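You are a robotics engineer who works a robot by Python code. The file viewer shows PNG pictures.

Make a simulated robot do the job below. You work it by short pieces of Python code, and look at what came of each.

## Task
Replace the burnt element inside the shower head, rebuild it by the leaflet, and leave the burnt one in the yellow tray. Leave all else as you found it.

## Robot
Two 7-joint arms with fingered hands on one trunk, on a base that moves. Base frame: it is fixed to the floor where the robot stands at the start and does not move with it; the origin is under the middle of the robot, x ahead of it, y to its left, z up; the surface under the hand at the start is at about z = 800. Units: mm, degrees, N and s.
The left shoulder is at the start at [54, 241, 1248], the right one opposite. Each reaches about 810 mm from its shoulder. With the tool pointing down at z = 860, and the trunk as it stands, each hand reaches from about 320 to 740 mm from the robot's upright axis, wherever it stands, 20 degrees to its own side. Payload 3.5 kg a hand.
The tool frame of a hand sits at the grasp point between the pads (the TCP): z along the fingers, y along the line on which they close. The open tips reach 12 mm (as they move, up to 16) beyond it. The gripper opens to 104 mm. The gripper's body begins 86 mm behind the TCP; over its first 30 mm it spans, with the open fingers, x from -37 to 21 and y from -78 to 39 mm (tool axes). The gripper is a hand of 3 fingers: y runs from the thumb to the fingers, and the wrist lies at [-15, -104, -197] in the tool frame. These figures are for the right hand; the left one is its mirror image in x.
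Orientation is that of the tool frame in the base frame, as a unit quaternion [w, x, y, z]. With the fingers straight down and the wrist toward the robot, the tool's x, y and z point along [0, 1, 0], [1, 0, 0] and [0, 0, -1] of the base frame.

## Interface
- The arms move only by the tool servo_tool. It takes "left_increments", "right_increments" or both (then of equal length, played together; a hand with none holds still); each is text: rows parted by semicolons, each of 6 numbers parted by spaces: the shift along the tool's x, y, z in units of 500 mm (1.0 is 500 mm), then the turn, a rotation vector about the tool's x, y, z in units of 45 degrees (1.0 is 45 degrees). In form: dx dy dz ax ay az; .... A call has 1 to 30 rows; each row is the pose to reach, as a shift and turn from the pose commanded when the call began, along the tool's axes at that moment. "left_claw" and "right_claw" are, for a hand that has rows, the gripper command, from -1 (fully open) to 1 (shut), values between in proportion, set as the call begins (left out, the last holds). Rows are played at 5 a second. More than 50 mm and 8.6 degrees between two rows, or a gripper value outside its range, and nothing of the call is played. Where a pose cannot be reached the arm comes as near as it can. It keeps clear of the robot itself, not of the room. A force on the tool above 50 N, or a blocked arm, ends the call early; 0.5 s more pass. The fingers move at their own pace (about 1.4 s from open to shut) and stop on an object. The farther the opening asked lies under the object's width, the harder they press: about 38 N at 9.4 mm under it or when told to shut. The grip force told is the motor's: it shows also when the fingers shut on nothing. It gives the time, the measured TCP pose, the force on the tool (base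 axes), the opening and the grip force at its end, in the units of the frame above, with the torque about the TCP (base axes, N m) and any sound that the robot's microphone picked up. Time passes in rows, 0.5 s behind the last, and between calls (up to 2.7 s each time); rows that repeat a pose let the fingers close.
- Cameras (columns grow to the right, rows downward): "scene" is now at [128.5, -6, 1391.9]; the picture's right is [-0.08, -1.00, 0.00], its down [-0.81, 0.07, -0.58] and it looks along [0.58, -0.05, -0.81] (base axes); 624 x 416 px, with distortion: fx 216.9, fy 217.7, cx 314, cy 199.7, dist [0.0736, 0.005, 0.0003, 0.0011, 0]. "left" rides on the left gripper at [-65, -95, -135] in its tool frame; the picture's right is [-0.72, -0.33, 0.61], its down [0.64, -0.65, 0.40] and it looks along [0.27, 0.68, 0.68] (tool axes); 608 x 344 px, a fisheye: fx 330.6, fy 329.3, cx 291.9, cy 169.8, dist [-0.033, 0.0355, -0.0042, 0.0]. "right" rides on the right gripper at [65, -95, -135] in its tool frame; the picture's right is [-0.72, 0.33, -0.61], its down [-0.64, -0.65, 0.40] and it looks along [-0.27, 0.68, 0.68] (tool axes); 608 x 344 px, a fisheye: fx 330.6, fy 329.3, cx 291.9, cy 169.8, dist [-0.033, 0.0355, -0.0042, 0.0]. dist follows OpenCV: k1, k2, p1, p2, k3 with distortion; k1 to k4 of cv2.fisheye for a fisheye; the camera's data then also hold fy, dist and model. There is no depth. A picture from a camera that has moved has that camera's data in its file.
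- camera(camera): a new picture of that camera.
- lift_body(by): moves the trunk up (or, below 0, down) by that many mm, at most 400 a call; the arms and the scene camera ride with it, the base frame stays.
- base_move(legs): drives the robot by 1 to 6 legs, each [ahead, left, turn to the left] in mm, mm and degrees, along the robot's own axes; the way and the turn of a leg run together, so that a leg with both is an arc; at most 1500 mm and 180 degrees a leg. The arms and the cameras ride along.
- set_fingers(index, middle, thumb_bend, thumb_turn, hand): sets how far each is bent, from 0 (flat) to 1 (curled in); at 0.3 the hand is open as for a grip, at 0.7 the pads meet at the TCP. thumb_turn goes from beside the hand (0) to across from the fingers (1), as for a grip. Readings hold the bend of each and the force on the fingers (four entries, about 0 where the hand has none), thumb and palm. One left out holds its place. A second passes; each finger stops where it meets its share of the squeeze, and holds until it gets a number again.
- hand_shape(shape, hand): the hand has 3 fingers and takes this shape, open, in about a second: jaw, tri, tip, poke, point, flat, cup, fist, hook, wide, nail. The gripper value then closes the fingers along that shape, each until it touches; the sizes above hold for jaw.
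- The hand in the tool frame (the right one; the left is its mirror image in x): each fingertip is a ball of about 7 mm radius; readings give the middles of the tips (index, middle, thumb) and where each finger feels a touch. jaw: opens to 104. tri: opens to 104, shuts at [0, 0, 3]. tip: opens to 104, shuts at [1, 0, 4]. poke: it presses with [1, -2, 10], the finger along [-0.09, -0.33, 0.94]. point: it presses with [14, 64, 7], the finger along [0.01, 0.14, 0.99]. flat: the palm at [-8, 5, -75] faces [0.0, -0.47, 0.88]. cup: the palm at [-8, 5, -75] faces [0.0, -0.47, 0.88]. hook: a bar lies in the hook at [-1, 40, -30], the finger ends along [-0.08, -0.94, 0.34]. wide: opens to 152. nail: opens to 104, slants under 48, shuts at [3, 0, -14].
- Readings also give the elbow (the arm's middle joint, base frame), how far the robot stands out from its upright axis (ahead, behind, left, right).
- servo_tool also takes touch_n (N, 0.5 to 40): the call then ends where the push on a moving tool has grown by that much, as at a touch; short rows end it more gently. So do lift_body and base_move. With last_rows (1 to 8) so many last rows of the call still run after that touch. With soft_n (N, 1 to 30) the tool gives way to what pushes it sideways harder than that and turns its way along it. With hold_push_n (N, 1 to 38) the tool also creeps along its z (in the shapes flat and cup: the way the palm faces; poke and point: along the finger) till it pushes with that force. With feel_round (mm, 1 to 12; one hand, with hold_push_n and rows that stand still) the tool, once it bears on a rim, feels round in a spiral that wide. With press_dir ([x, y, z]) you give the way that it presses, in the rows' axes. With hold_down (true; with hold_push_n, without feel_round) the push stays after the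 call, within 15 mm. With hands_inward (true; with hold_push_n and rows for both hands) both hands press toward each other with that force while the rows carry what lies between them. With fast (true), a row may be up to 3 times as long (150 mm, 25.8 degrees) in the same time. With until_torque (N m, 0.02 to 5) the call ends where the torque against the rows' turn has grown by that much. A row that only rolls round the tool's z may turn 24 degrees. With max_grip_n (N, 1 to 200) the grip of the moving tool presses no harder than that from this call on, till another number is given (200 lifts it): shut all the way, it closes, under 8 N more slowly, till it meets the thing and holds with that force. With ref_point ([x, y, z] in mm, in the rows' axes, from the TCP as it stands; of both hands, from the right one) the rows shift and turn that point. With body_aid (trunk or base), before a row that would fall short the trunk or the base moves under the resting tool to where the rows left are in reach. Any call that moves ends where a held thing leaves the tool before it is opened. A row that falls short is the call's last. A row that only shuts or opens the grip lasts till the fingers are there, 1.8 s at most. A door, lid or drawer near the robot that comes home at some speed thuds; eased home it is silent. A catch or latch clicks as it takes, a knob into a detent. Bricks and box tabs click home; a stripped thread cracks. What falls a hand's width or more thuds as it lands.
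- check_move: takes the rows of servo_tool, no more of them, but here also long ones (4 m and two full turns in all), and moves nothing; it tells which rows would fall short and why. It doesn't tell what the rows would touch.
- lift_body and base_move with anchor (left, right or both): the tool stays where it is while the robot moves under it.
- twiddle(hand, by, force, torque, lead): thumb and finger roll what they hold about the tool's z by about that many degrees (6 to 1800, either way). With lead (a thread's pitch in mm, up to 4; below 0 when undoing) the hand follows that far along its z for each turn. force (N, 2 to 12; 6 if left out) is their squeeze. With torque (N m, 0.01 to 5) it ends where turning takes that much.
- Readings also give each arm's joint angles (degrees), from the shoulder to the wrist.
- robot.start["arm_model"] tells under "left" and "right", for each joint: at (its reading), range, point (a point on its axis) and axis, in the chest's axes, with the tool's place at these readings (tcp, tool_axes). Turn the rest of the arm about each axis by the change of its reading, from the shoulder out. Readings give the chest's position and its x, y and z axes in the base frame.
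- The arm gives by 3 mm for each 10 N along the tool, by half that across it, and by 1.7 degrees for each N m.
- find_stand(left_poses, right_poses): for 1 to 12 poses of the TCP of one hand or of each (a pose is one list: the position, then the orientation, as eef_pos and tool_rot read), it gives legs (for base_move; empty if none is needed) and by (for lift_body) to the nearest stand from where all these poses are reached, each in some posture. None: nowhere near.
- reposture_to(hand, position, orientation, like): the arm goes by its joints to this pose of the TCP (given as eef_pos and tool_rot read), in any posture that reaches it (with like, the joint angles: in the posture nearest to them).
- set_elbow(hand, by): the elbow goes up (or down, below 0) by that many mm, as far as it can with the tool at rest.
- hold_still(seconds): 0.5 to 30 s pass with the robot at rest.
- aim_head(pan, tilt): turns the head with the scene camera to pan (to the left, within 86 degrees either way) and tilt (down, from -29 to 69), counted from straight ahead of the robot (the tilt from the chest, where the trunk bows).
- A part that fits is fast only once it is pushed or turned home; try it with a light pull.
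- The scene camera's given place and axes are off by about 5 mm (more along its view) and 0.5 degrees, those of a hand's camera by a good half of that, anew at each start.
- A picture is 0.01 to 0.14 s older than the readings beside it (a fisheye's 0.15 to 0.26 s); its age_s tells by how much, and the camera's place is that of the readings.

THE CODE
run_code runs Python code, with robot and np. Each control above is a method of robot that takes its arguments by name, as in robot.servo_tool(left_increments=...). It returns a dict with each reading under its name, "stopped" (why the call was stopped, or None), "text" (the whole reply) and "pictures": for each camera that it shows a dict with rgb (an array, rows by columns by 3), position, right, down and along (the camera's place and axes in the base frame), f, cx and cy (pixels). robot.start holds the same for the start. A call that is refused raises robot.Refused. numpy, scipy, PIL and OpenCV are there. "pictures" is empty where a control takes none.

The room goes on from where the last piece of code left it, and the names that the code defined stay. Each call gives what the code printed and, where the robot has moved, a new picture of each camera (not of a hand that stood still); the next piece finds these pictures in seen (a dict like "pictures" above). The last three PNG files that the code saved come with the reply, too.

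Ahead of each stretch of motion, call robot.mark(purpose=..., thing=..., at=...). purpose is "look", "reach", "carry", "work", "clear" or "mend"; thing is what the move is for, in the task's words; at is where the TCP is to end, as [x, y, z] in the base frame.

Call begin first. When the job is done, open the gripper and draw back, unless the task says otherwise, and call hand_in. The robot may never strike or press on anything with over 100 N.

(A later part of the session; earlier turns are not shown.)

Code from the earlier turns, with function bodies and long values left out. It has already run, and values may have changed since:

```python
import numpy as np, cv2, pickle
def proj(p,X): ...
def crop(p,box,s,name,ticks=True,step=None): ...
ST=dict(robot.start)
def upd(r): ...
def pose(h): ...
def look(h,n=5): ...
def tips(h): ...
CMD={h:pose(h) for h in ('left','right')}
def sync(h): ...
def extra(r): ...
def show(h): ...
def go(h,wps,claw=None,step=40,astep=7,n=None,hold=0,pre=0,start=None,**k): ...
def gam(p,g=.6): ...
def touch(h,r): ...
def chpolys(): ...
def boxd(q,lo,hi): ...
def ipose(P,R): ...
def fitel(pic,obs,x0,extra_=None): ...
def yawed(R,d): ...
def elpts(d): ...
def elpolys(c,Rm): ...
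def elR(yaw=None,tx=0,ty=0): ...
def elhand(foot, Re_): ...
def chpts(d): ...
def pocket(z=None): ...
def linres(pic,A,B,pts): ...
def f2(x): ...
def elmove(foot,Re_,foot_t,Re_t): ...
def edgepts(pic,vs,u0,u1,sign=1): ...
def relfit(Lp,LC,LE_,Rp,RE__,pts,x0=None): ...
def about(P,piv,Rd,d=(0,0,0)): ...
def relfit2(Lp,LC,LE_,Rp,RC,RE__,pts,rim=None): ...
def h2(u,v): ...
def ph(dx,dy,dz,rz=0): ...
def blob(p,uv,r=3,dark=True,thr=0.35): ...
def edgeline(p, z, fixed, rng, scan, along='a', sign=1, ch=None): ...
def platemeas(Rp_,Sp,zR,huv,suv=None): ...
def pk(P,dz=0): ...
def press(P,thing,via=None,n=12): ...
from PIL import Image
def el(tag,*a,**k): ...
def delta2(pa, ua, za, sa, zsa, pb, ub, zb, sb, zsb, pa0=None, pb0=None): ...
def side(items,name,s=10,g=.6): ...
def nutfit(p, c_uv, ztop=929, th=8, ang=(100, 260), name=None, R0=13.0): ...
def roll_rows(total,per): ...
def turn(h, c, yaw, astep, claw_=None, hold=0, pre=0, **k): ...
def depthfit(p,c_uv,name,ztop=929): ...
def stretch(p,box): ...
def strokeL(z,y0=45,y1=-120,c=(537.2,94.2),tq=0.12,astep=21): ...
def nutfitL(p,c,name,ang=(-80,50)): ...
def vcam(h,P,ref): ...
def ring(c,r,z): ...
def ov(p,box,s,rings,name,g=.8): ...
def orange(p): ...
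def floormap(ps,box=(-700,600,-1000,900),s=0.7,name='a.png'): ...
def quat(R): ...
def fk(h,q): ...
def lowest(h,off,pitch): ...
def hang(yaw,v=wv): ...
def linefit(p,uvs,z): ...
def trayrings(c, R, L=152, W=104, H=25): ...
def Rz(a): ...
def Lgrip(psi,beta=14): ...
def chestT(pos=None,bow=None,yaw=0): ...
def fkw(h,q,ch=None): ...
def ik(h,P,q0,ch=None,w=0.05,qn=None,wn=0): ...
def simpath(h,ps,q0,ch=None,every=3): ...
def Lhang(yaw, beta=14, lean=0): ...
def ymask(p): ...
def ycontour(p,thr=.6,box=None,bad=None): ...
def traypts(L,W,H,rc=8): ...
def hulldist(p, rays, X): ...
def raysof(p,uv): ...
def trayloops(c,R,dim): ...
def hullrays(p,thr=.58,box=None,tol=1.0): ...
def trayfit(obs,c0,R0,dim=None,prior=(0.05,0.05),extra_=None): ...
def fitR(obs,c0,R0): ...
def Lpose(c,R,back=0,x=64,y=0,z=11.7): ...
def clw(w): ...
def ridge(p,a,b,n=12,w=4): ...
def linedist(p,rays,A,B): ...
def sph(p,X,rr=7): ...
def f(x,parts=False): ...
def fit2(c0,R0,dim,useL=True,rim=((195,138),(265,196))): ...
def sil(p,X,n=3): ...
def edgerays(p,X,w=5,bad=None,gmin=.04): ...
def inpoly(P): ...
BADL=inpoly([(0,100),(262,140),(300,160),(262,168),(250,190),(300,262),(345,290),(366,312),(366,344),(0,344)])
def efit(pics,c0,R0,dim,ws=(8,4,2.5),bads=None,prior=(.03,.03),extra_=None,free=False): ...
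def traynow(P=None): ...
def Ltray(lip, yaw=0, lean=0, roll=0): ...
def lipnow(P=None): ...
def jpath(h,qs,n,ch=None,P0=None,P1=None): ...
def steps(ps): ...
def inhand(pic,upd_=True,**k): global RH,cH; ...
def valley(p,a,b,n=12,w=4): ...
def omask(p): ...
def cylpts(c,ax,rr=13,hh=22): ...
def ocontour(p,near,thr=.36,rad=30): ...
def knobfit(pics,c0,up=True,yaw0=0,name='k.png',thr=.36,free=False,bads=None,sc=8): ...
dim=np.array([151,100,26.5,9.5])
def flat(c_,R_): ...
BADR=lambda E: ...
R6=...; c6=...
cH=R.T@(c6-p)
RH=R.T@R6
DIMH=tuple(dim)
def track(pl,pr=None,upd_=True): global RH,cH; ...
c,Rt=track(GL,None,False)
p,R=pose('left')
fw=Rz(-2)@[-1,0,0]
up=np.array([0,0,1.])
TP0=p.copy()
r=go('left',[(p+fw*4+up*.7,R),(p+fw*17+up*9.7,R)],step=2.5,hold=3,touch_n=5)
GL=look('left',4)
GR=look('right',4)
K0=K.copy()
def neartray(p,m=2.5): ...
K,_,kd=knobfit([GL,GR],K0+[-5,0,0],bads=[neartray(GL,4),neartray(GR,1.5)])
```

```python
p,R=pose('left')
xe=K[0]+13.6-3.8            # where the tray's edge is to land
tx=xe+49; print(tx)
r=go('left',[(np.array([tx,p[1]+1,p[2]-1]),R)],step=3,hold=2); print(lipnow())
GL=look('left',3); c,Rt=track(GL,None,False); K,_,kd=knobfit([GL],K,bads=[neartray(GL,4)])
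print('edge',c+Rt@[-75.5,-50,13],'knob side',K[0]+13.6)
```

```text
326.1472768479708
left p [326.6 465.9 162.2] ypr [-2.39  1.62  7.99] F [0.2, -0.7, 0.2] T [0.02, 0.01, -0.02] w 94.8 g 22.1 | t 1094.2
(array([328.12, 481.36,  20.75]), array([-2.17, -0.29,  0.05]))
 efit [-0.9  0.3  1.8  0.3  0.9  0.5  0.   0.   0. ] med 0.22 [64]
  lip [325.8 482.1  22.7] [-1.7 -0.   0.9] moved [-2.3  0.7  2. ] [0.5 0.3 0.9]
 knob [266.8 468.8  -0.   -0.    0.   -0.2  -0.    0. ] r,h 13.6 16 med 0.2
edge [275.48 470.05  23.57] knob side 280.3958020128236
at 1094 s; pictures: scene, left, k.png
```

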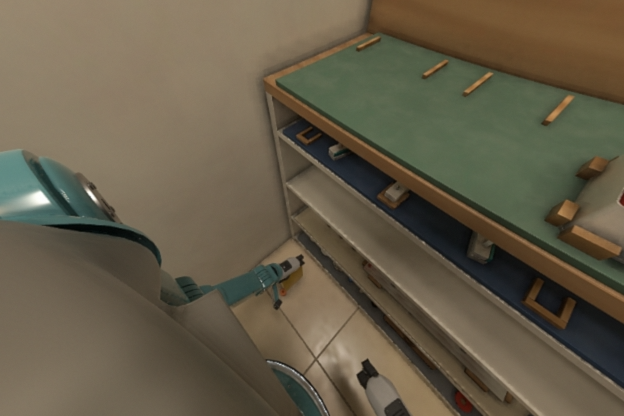

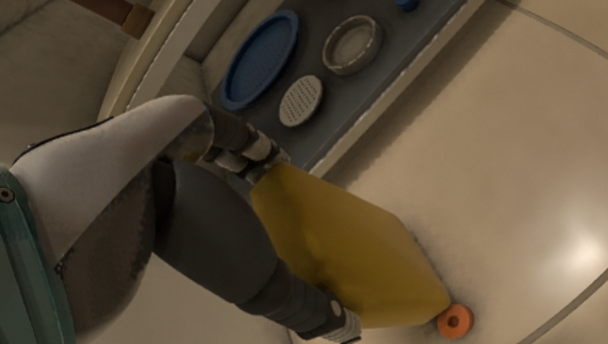

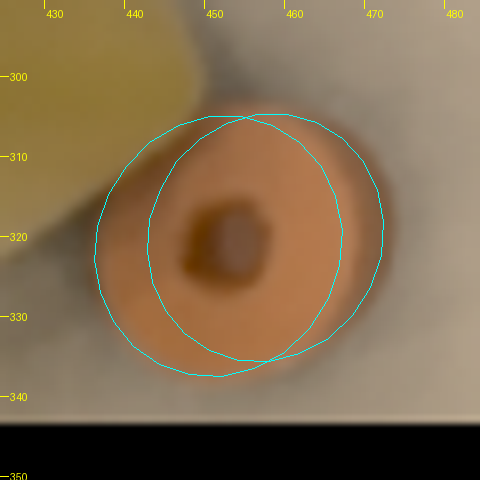

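```python
p,R=pose('left'); TP0=p.copy()
r=go('left',[(p+[0,0,-8.5],R)],step=1,touch_n=1.8,hold=2); print(pose('left')[0]-TP0,lipnow(),ST.get('left_mean force'))
GL=look('left',4); GR=look('right',4)
side([(GL,(452,316),32),(GR,(176,136),20)],'a.png',s=9)
```

```text
left p [328.4 465.1 157. ] ypr [-2.37  1.38  8.06] F [-0.3, -0.4, 2.2] T [0.0, 0.19, 0.04] w 94.3 g 22.2 | t 1096.2
   >> stopped in row 7 (left hand): the force on the tool changed by as much as was asked; the commanded pose now lies on the row's line, as far along as the tool got
[ 1.8 -0.8 -5.2] (array([329.32, 480.77,  15.57]), array([-2.15, -0.22,  0.29])) [-0.56, -0.12, -0.53]
at 1096 s; pictures: scene, left, a1.png, a.png
```

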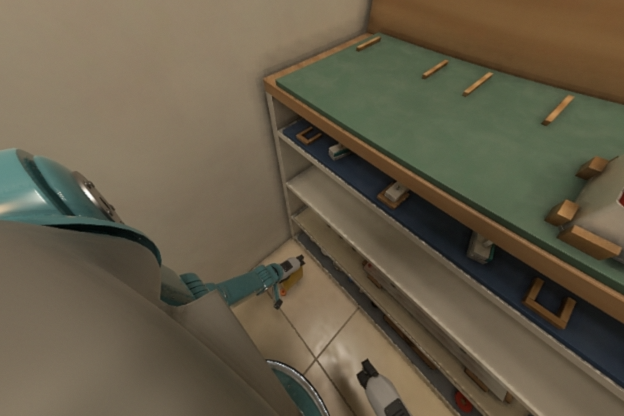

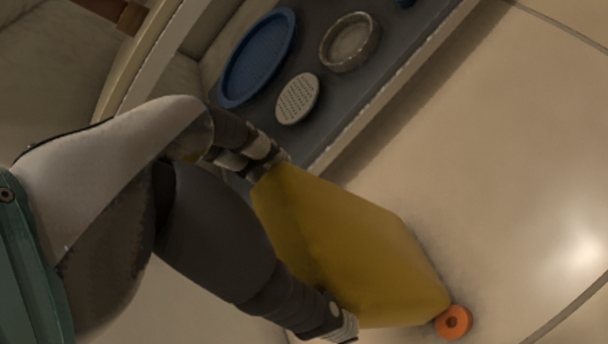

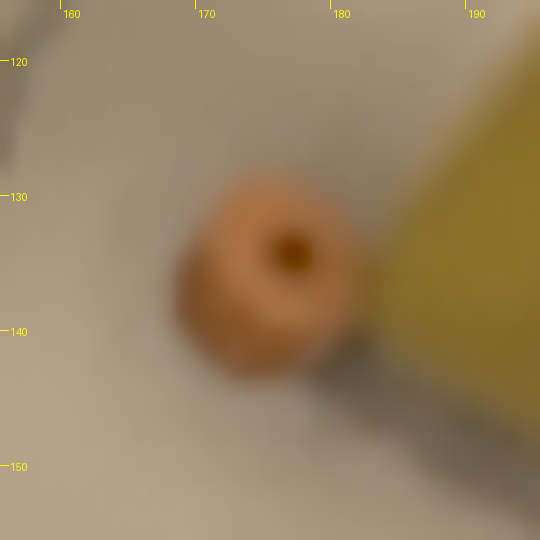

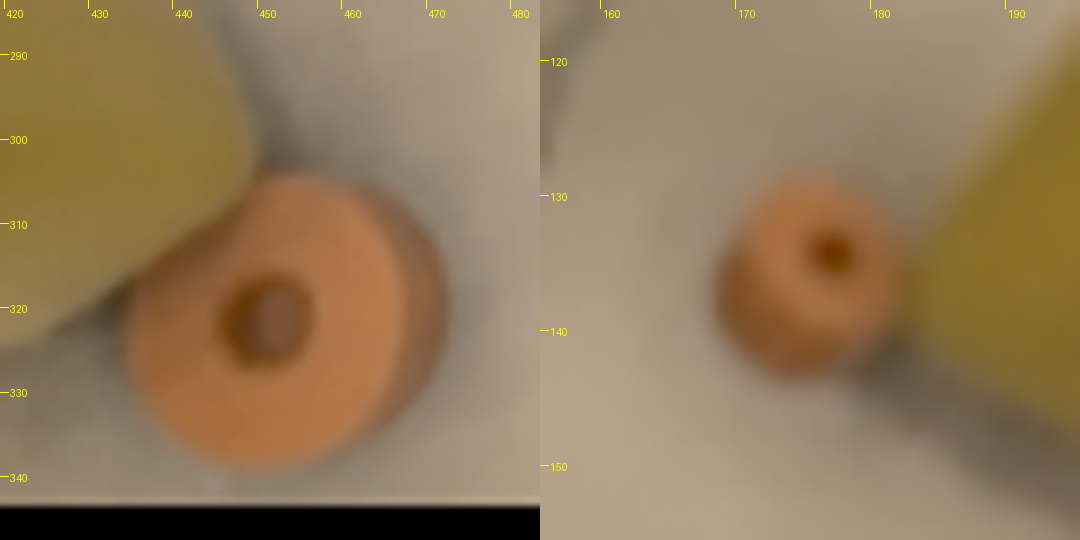

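```python
p,R=pose('left'); TP1=p.copy(); dn=list(R.T@np.array([0,0,-1.]))
def rws(R,ds): return '; '.join('%.5f %.5f %.5f 0 0 0'%tuple(R.T@np.array(d,float)/500) for d in ds)
ds=[-fw*s for s in np.linspace(0.8,8,10)]
r=upd(robot.servo_tool(left_increments=rws(R,ds),hold_push_n=2.5,press_dir=dn)); sync('left'); show('left'); extra(r); print(pose('left')[0]-TP1)
GL=look('left',4); GR=look('right',4)
side([(GL,(452,316),32),(GR,(178,136),20)],'a.png',s=9)
```

```text
left p [335.  465.3 154.3] ypr [-2.39  1.62  7.99] F [0.1, 0.5, -0.5] T [-0.03, 0.02, 0.01] w 94.3 g 22.2 | t 1098.7
[ 6.6  0.2 -2.7]
at 1099 s; pictures: scene, left, a1.png, a.png
```

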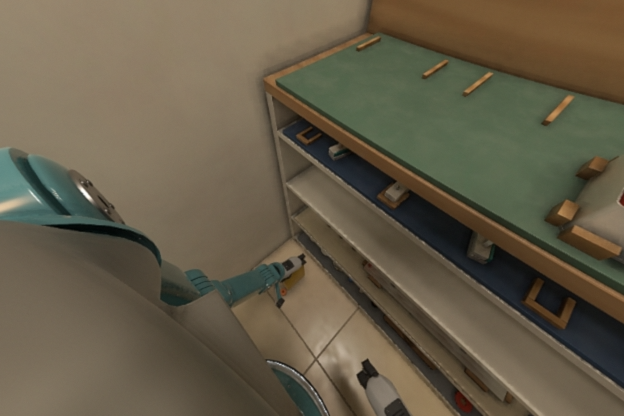

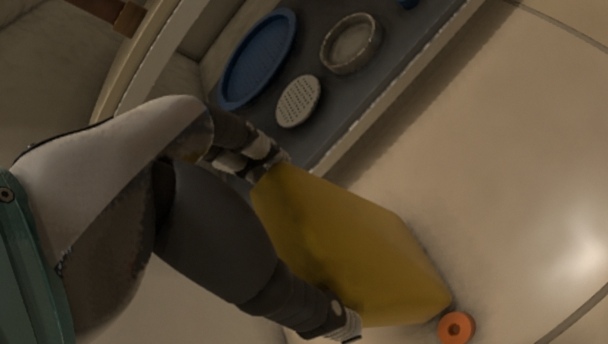

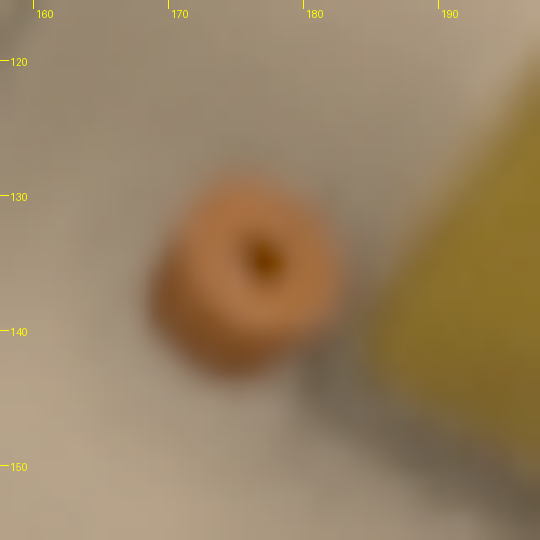

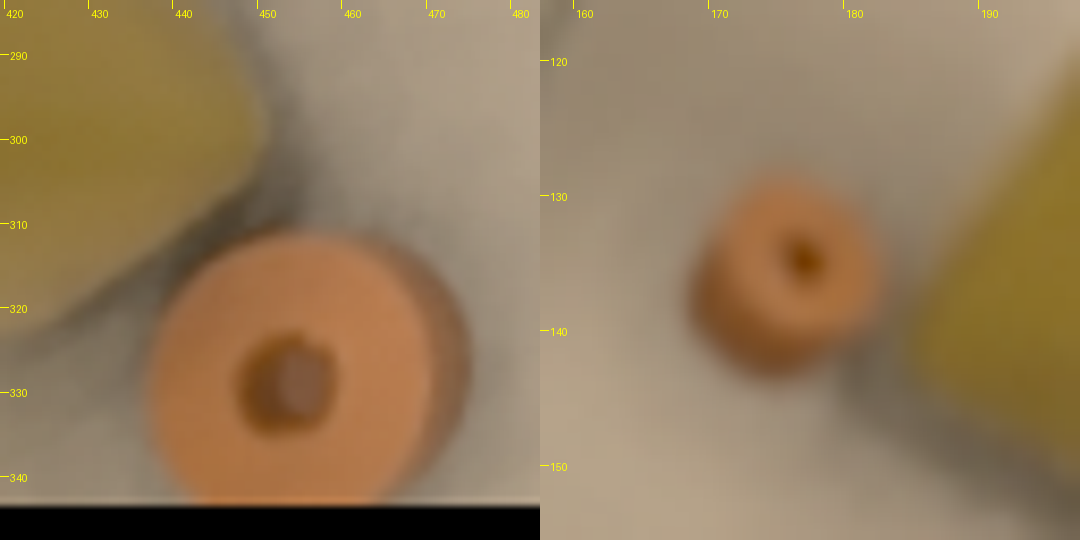

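```python
p,R=pose('left')
r=go('left',[(p+[0,0,7],R),(np.array([323.5,466,162.]),R)],step=5,hold=1)
r=go('left',[(np.array([323.5,466,153.]),R)],step=1,touch_n=1.8,hold=2,start=CMD['left']); TP1=pose('left')[0].copy()
def kview(name='a.png'):
    global GL,GR
    GL=look('left',4); GR=look('right',4); side([(GL,(452,312),32),(GR,proj(GR,K),20)],name,s=9)
kview()
```

```text
left p [323.5 467.4 162.3] ypr [-2.39  1.62  7.99] F [-0.2, -0.7, 0.3] T [0.01, 0.02, 0.02] w 94.3 g 21.7 | t 1100.0
left p [323.3 465.3 158.2] ypr [-2.38  1.46  7.98] F [-0.3, -1.3, 0.9] T [-0.03, 0.02, 0.01] w 94.4 g 22.8 | t 1102.2
   >> stopped in row 8 (left hand): the force on the tool changed by as much as was asked; the commanded pose now lies on the row's line, as far along as the tool got
at 1102 s; pictures: scene, left, a1.png, a.png
```

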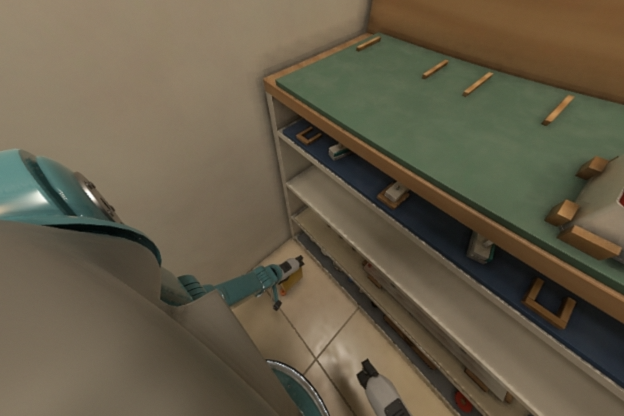

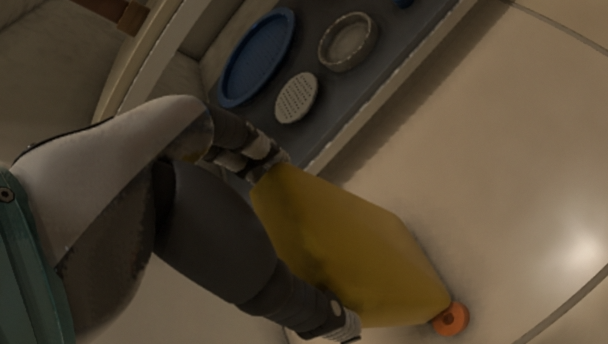

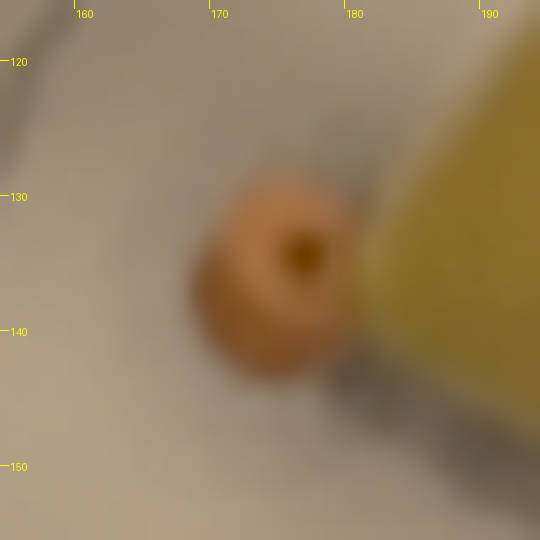

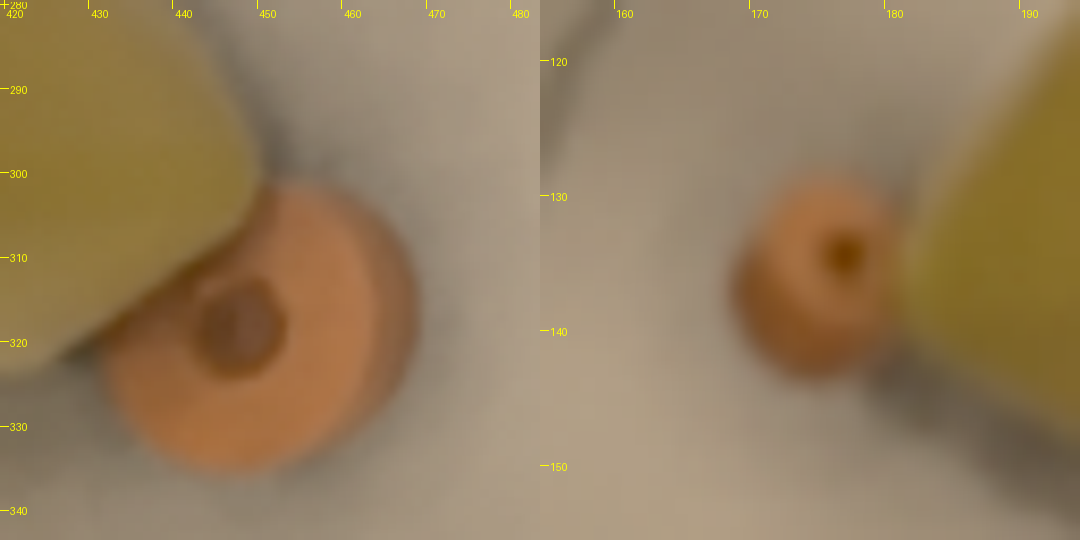

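```python
def drag(d,n=6,push=2.5,hold=2):
    p,R=pose('left'); ds=[-fw*s for s in np.linspace(d/n,d,n)]; ds+=[ds[-1]]*hold
    r=upd(robot.servo_tool(left_increments=rws(R,ds),hold_push_n=push,press_dir=list(R.T@np.array([0,0,-1.])))); sync('left'); show('left'); extra(r); print(pose('left')[0]-TP1,r.get('left_mean force')); return r
r=drag(5); kview()
```

```text
left p [326.6 465.6 157.6] ypr [-2.37  1.38  8.06] F [0.3, 0.3, 2.5] T [0.0, 0.2, 0.02] w 93.6 g 21.8 | t 1104.1
[ 3.3  0.3 -0.6] [-0.47, -0.31, 2.69]
at 1104 s; pictures: scene, left, a1.png, a.png
```

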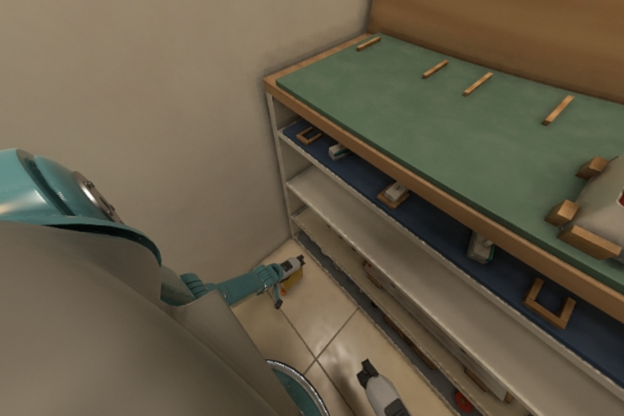

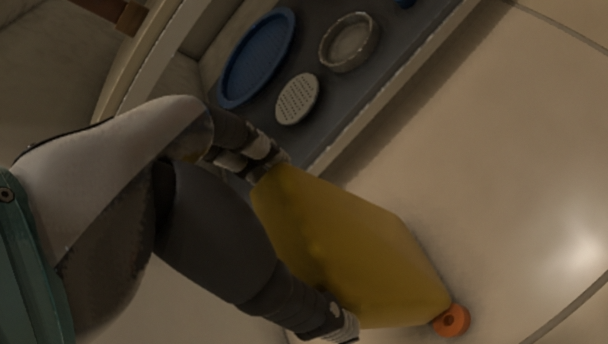

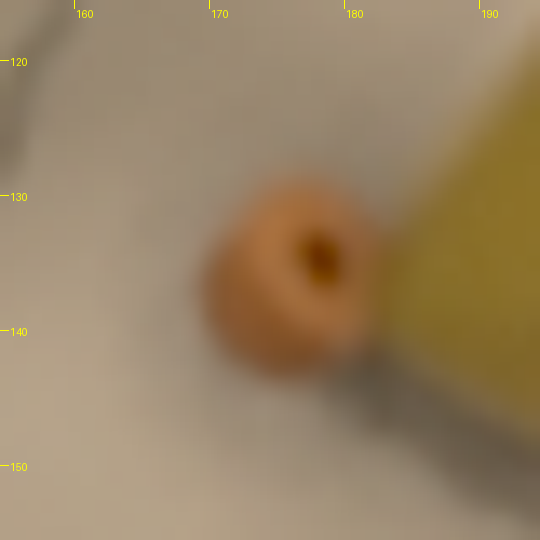

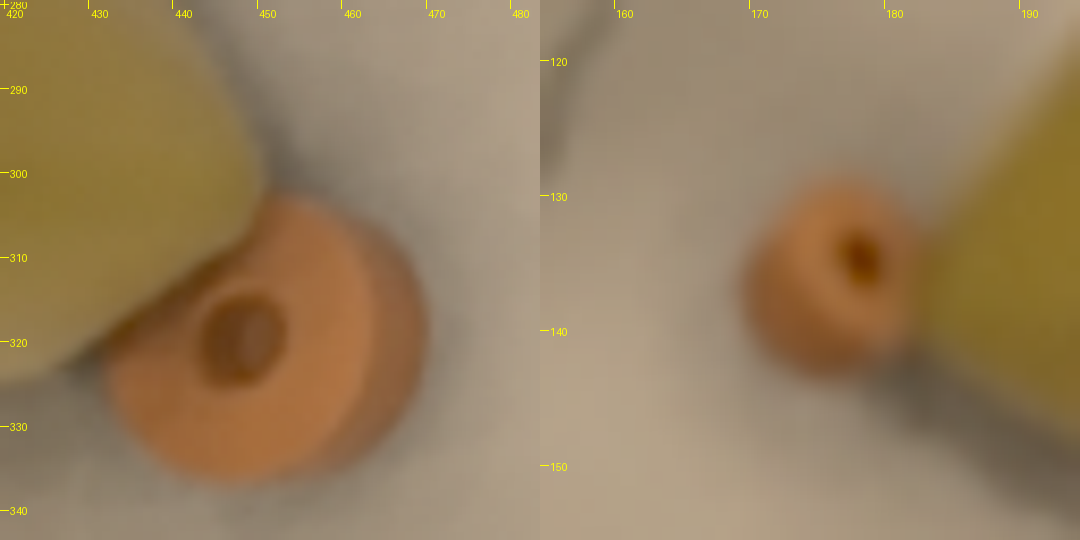

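```python
r=drag(7,n=7); kview()
```

```text
left p [336.1 465.5 153.3] ypr [-2.39  1.62  7.99] F [1.0, 0.8, -0.4] T [0.0, 0.03, 0.03] w 94.0 g 21.7 | t 1106.3
[12.8  0.2 -4.9] [0.01, 0.07, 0.2]
at 1106 s; pictures: scene, left, a1.png, a.png
```

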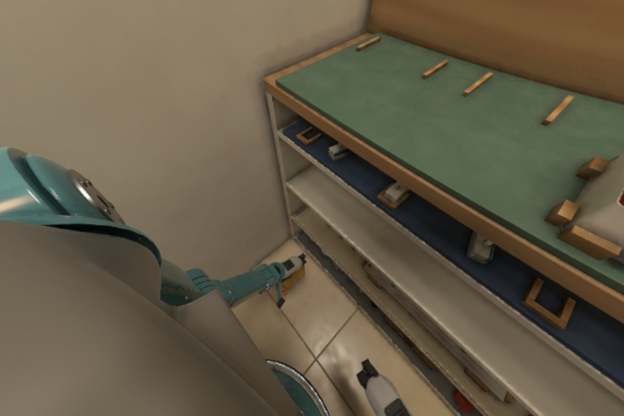

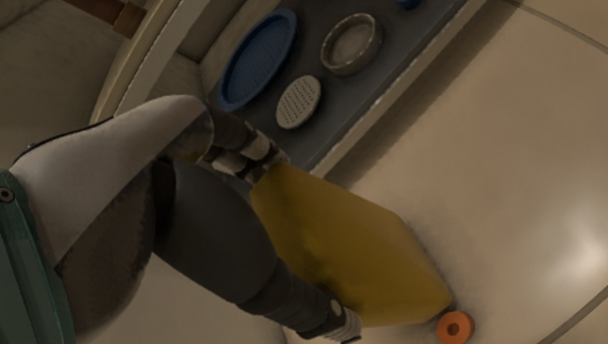

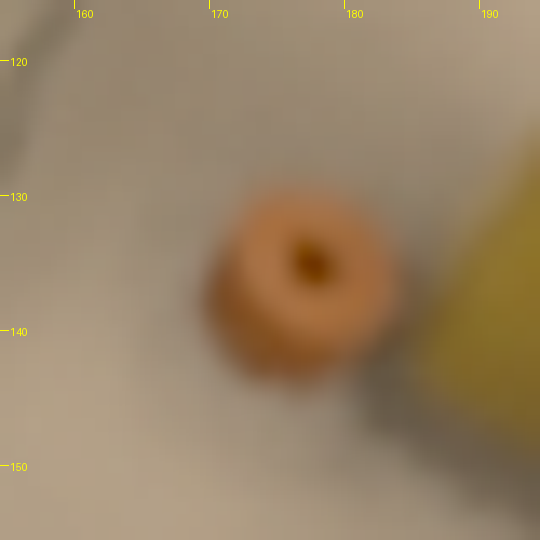

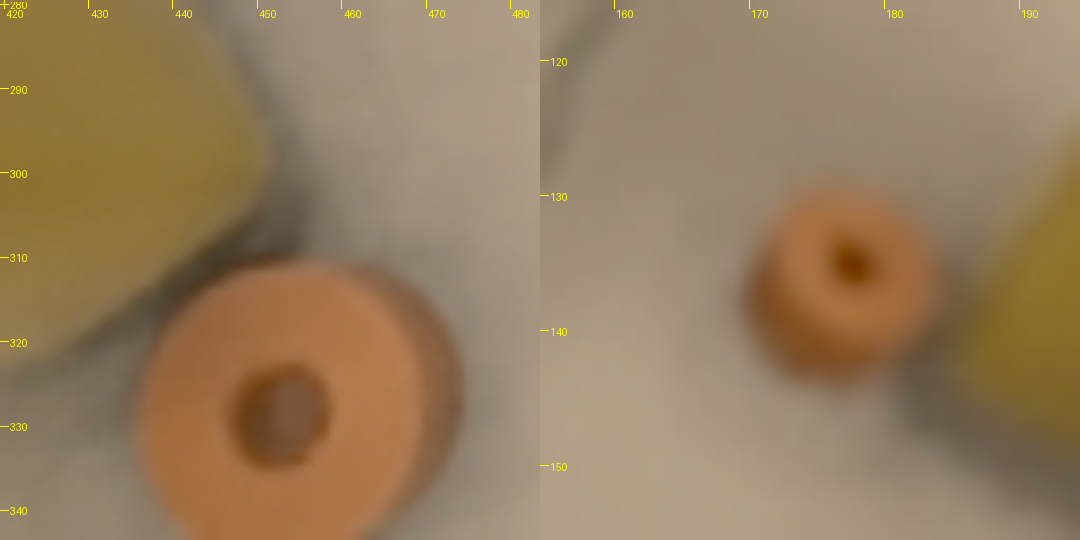

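```python
K,_,kd=knobfit([GL,GR],K,bads=[neartray(GL,3),neartray(GR,1.5)])
p,R=pose('left'); tx=323.3+K[0]-267.3; ty=466+K[1]-468.8
r=go('left',[(p+[0,0,8],R),(np.array([tx-1.5,ty,162.5]),R),(np.array([tx,ty,161.5]),R)],step=5,hold=1)
r=go('left',[(np.array([tx,ty,153.]),R)],step=1,touch_n=1.8,hold=2,start=CMD['left']); TP1=pose('left')[0].copy(); kview()
```

```text
knob [270.4 468.6  -0.   -0.    0.   -0.3   0.4  -1.   -0.4   1. ] r,h 13.6 16 med 0.26
left p [325.1 465.7 162.2] ypr [-2.39  1.62  7.99] F [0.5, -1.0, 0.2] T [-0.01, -0.02, 0.01] w 94.0 g 22.1 | t 1107.8
left p [325.9 464.3 158.2] ypr [-2.39  1.62  7.99] F [0.4, 0.4, 0.2] T [0.02, 0.03, 0.01] w 94.0 g 21.9 | t 1109.9
   >> stopped in row 8 (left hand): the force on the tool changed by as much as was asked; the commanded pose now lies on the row's line, as far along as the tool got
at 1112 s; pictures: scene, left, k.png, a1.png, a.png
```

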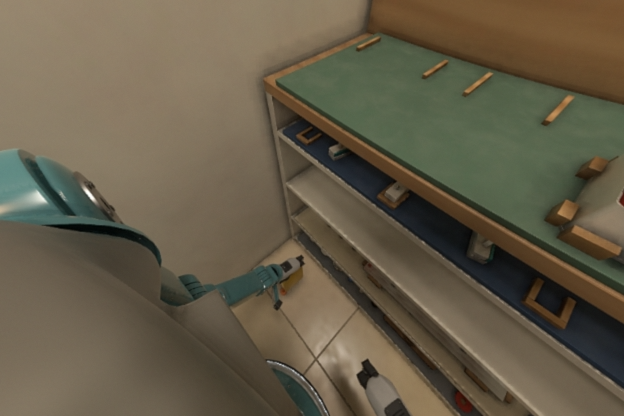

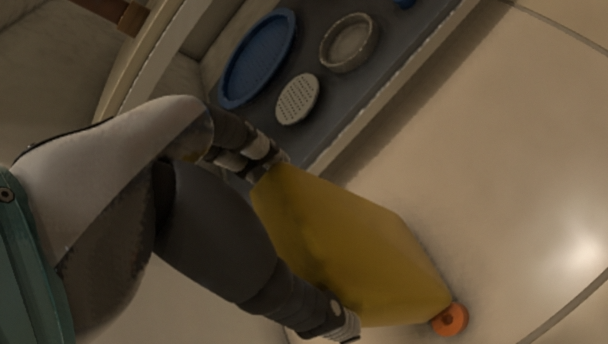

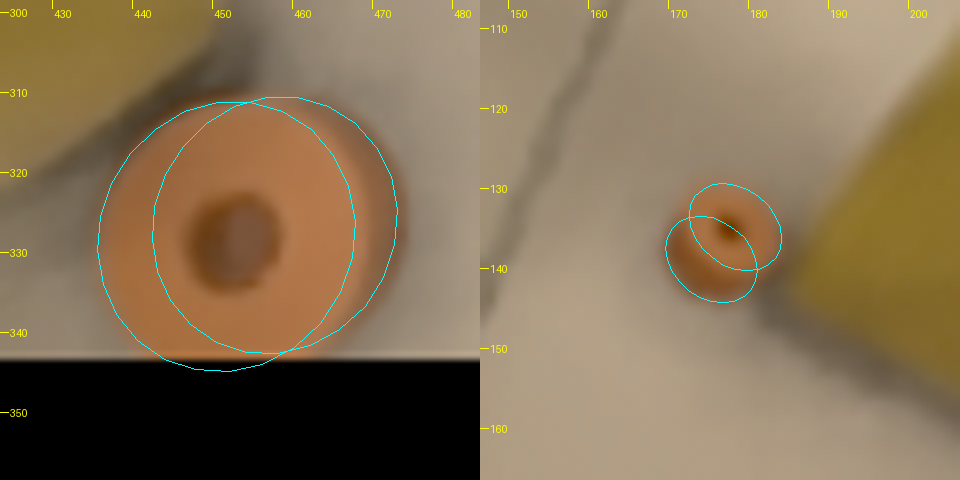

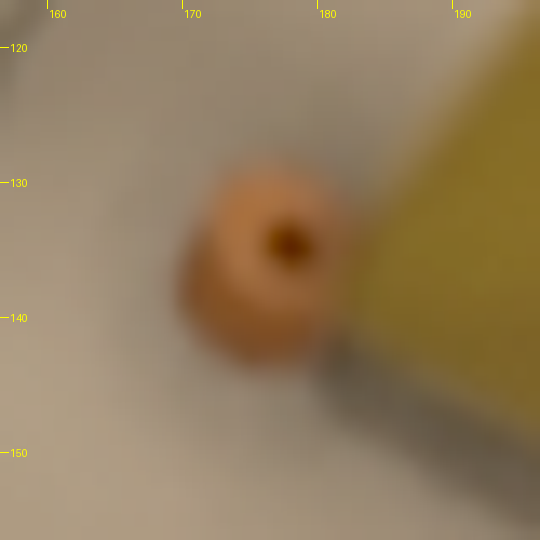

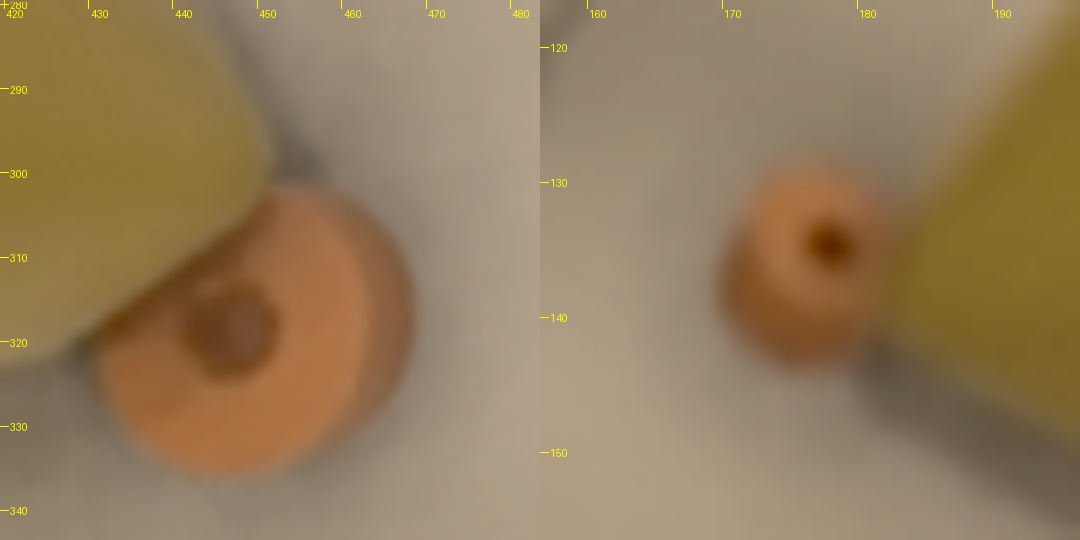

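```python
p,R=pose('left')
arc=[(0.3,-1.3),(2,-1.4),(4,-1.3),(6,-1.3),(8,-1.5),(10,-1.9),(12,-2.7),(13.5,-3.7),(15,-5),(16,-6.4),(16.7,-7.8),(17,-9.3),(17,-9.3),(17,-9.3)]
r=upd(robot.servo_tool(left_increments=rws(R,[-fw*a+up*b for a,b in arc]),touch_n=9)); sync('left'); show('left'); extra(r); print(pose('left')[0]-TP1); touch('left',r); kview()
```

```text
left p [342.6 463.6 148.4] ypr [-2.39  1.62  7.99] F [0.9, -0.3, 0.0] T [0.03, -0.01, -0.01] w 94.1 g 21.6 | t 1114.6
[16.7 -0.7 -9.8]
    ['left_touch: [[-5.7, 53.1, -8.8], [10.8, 52.0, 4.8], [-1.1, -47.4, -13.3]]']
at 1115 s; pictures: scene, left, a1.png, a.png
```

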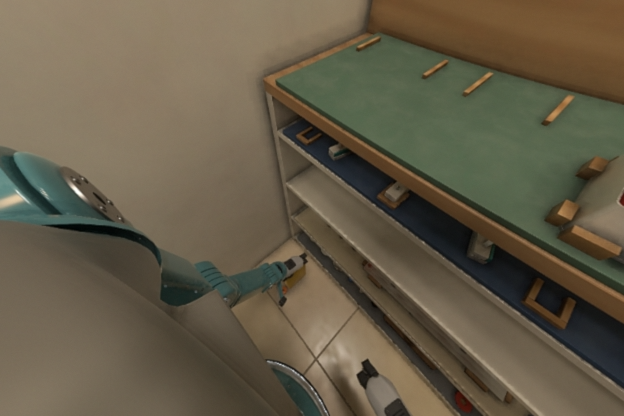

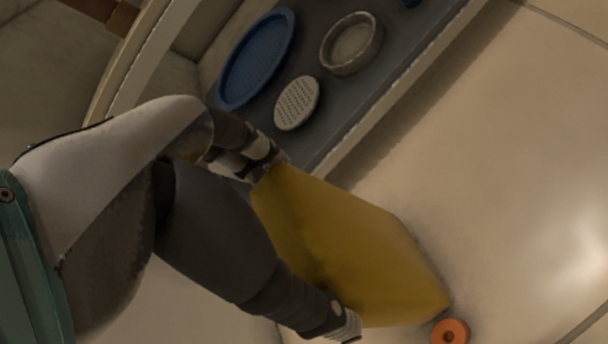

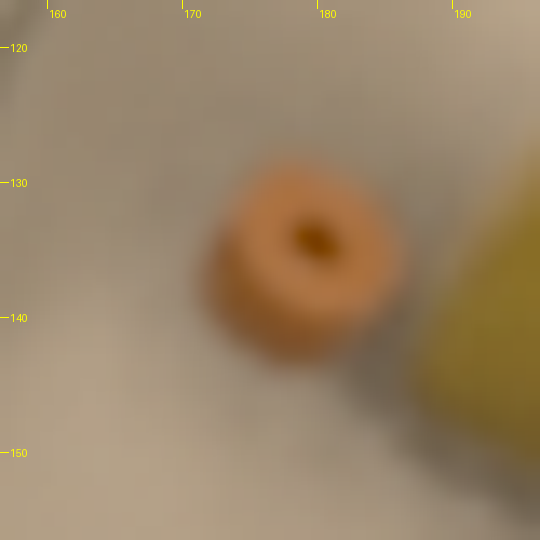

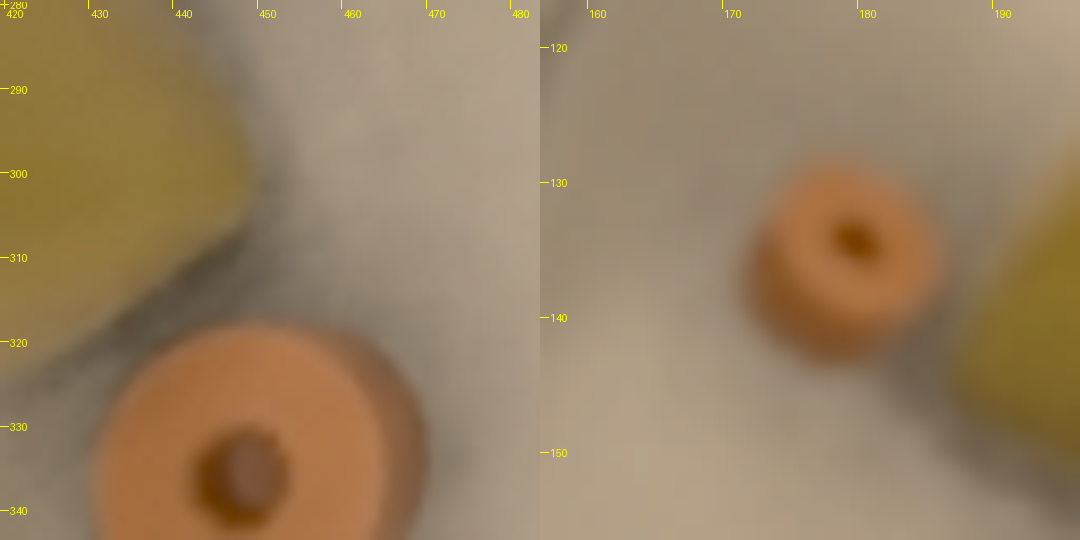

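```python
K,_,kd=knobfit([GL,GR],K,bads=[neartray(GL,3),neartray(GR,1.5)])
p,R=pose('left'); tx=324+K[0]-267.3; ty=468+K[1]-468.8
r=go('left',[(p+[0,0,13],R),(np.array([tx-1.5,ty,162.5]),R),(np.array([tx,ty,161]),R),(np.array([tx,ty,156.8]),R)],step=4,hold=2,touch_n=6)
TP1=pose('left')[0].copy(); seq=[]
def snap():
    global GL,GR
    GL=look('left',3); GR=look('right',3); seq.append((GL,GR,pose('left')[0]-TP1,ST.get('left_mean force')))
def strip(name='a.png'):
    rowsL=[]
    for gl,gr,d,F in seq:
        crop(gam(gl,.6),(420,285,480,344),4,'t.png',ticks=False); a=np.array(Image.open('t.png'))
        u=proj(gr,K).round().astype(int); crop(gam(gr,.6),(u[0]-13,u[1]-16,u[0]+17,u[1]+14),8,'t.png',ticks=False); b=np.array(Image.open('t.png'))
        rowsL.append(np.vstack([a,b])); print(np.round(d,1),F)
    Image.fromarray(np.hstack(rowsL)).save(name)
snap()
for i in range(3):
    r=upd(robot.servo_tool(left_increments=rws(R,[-fw*1.3,-fw*2.5,-fw*2.5,-fw*2.5]),touch_n=8)); sync('left'); extra(r); snap()
strip()
```

```text
knob [272.9 473.    0.    0.    0.   -0.3  -0.6  -0.9   0.6   0.9] r,h 13.6 16 med 0.21
left p [331.  474.2 157.3] ypr [-2.46  1.45  7.98] F [-0.9, -0.3, 4.4] T [0.02, 0.22, -0.02] w 94.0 g 21.9 | t 1117.4
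[0. 0. 0.] [-0.14, -0.42, 2.53]
[ 1.6 -1.  -0.6] [-0.74, 0.06, 3.95]
[ 4.4 -1.  -0.3] [-0.53, -0.17, 1.84]
[5.  0.1 0.1] [0.62, -0.43, 1.68]
at 1120 s; pictures: scene, left, k.png, t.png, a.png
```

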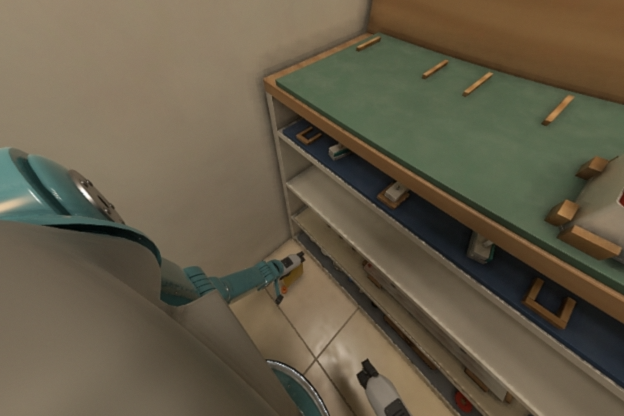

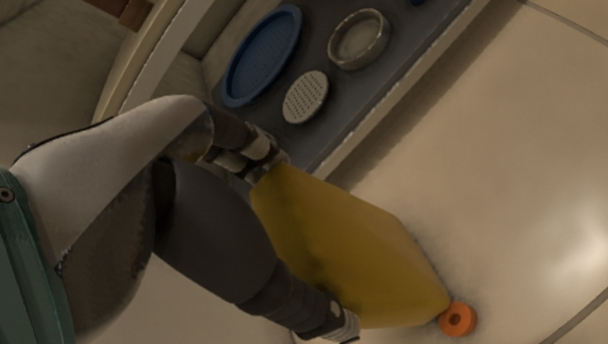

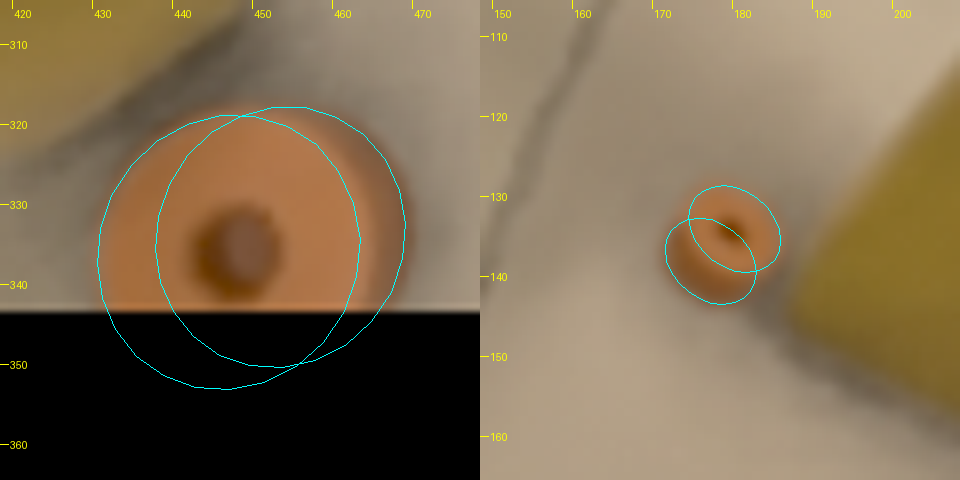

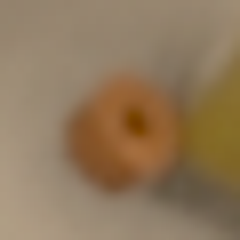

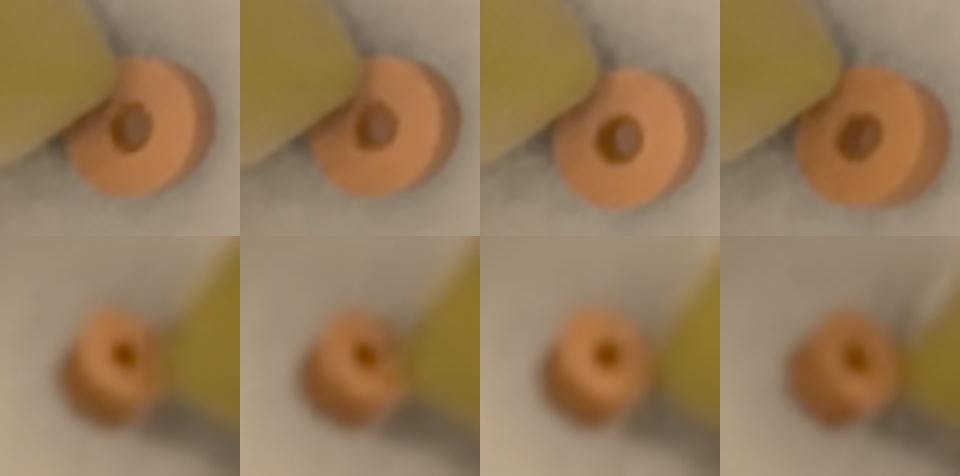

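```python
seq=seq[-1:]
for d in [(2,-.5),(2,-.6),(2,-.9)]:
    v=-fw*d[0]+up*d[1]
    r=upd(robot.servo_tool(left_increments=rws(R,[v*.5,v,v,v]),touch_n=8)); sync('left'); extra(r); snap()
    if ST['left_mean force'][2]<.6: break
strip()
```

```text
[5.  0.1 0.1] [0.62, -0.43, 1.68]
[ 9.2 -1.2 -1.6] [0.06, -0.1, 0.94]
[11.3 -1.4 -1.9] [0.38, 0.32, -0.18]
at 1122 s; pictures: scene, left, t.png, a.png
```

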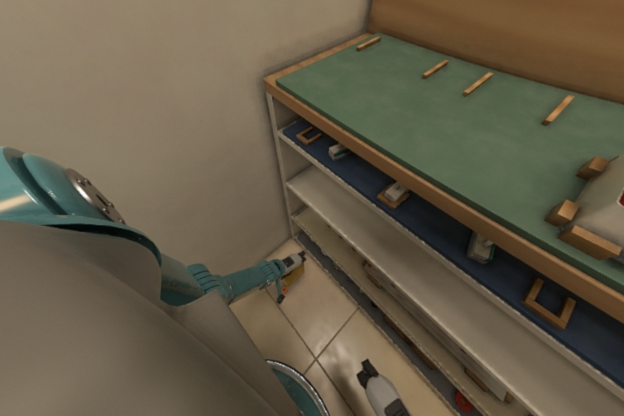

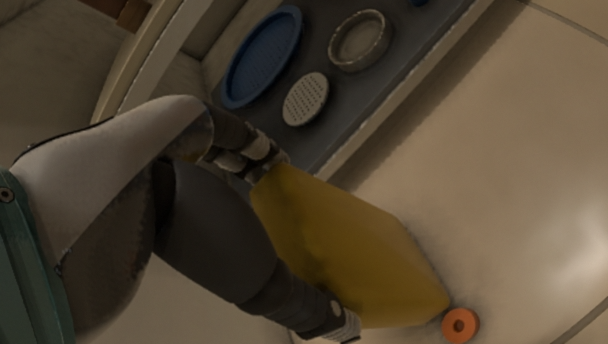

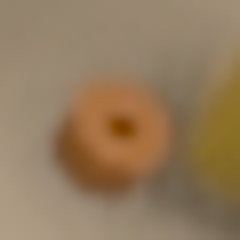

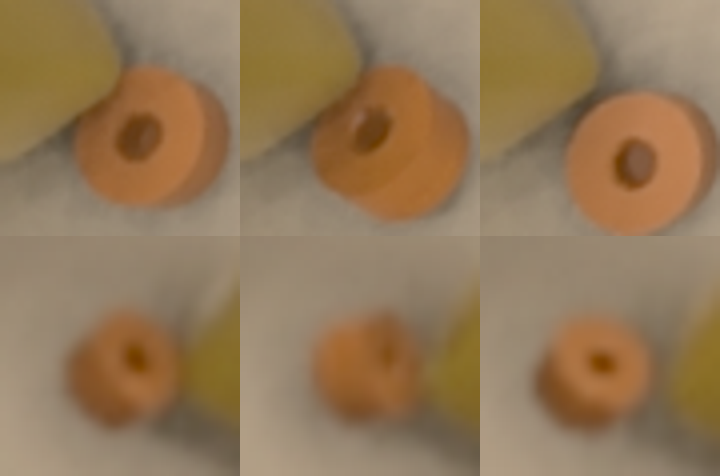

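```python
K,_,kd=knobfit([GL,GR],K,bads=[neartray(GL,3),neartray(GR,1.5)])
p,R=pose('left'); tx=326.5+K[0]-267.3; ty=K[1]-4.5
r=go('left',[(p+[0,-1,7],R),(np.array([tx-2,ty,162.5]),R),(np.array([tx-.5,ty,161]),R),(np.array([tx,ty,157.2]),R)],step=4,hold=2,touch_n=6)
TP1=pose('left')[0].copy(); print(TP1-[tx,ty,158.2]); seq=[]; snap(); strip()
```

```text
knob [276.3 472.    0.    0.    0.   -0.2   0.2  -1.4  -0.2   1.4] r,h 13.6 16 med 0.24
left p [335.8 469.  157.9] ypr [-2.39  1.62  7.99] F [0.9, 0.0, 3.1] T [0.03, 0.11, -0.01] w 94.0 g 21.8 | t 1124.4
[ 0.29  1.5  -0.3 ]
[0. 0. 0.] [-0.06, 0.01, 2.21]
at 1124 s; pictures: scene, left, k.png, t.png, a.png
```

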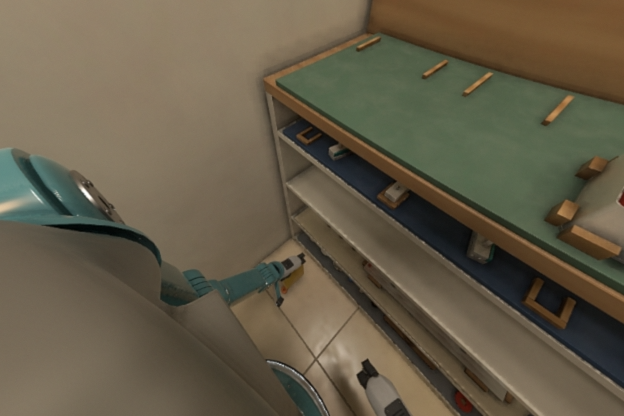

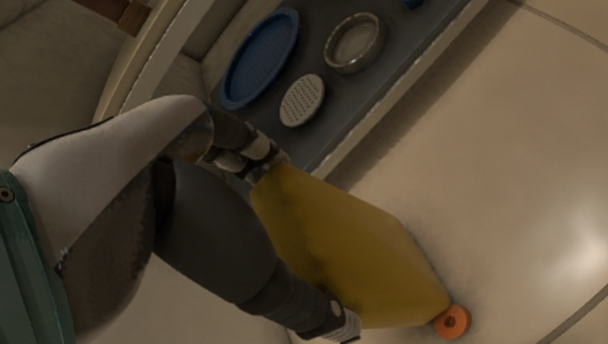

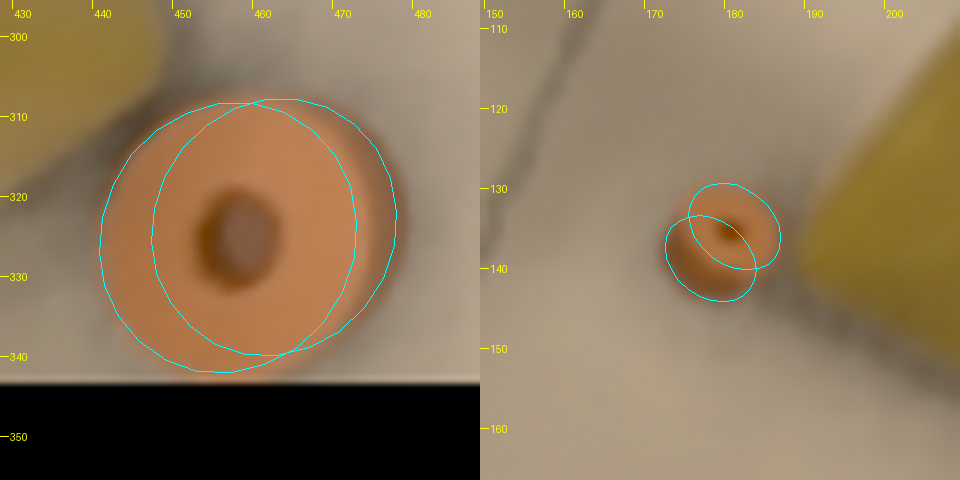

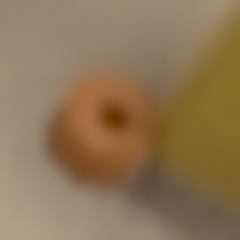

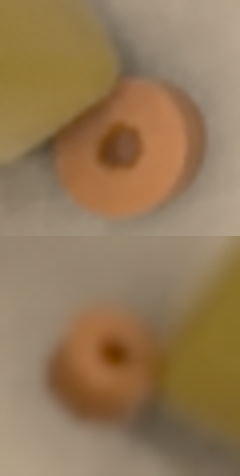

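```python
def stroke(pts,hold=2,tn=9):
    R=pose('left')[1]; pts=list(pts)+[pts[-1]]*hold
    r=upd(robot.servo_tool(left_increments=rws(R,[-fw*a+up*b for a,b in pts]),touch_n=tn)); sync('left'); extra(r); snap(); return r
r=stroke([(1.5,-.3),(3,-.7),(4.5,-1.2),(6,-1.9),(7,-2.6)]); strip()
```

```text
[0. 0. 0.] [-0.06, 0.01, 2.21]
[ 5.1 -1.1 -3. ] [0.01, 0.15, 0.37]
at 1126 s; pictures: scene, left, t.png, a.png
```

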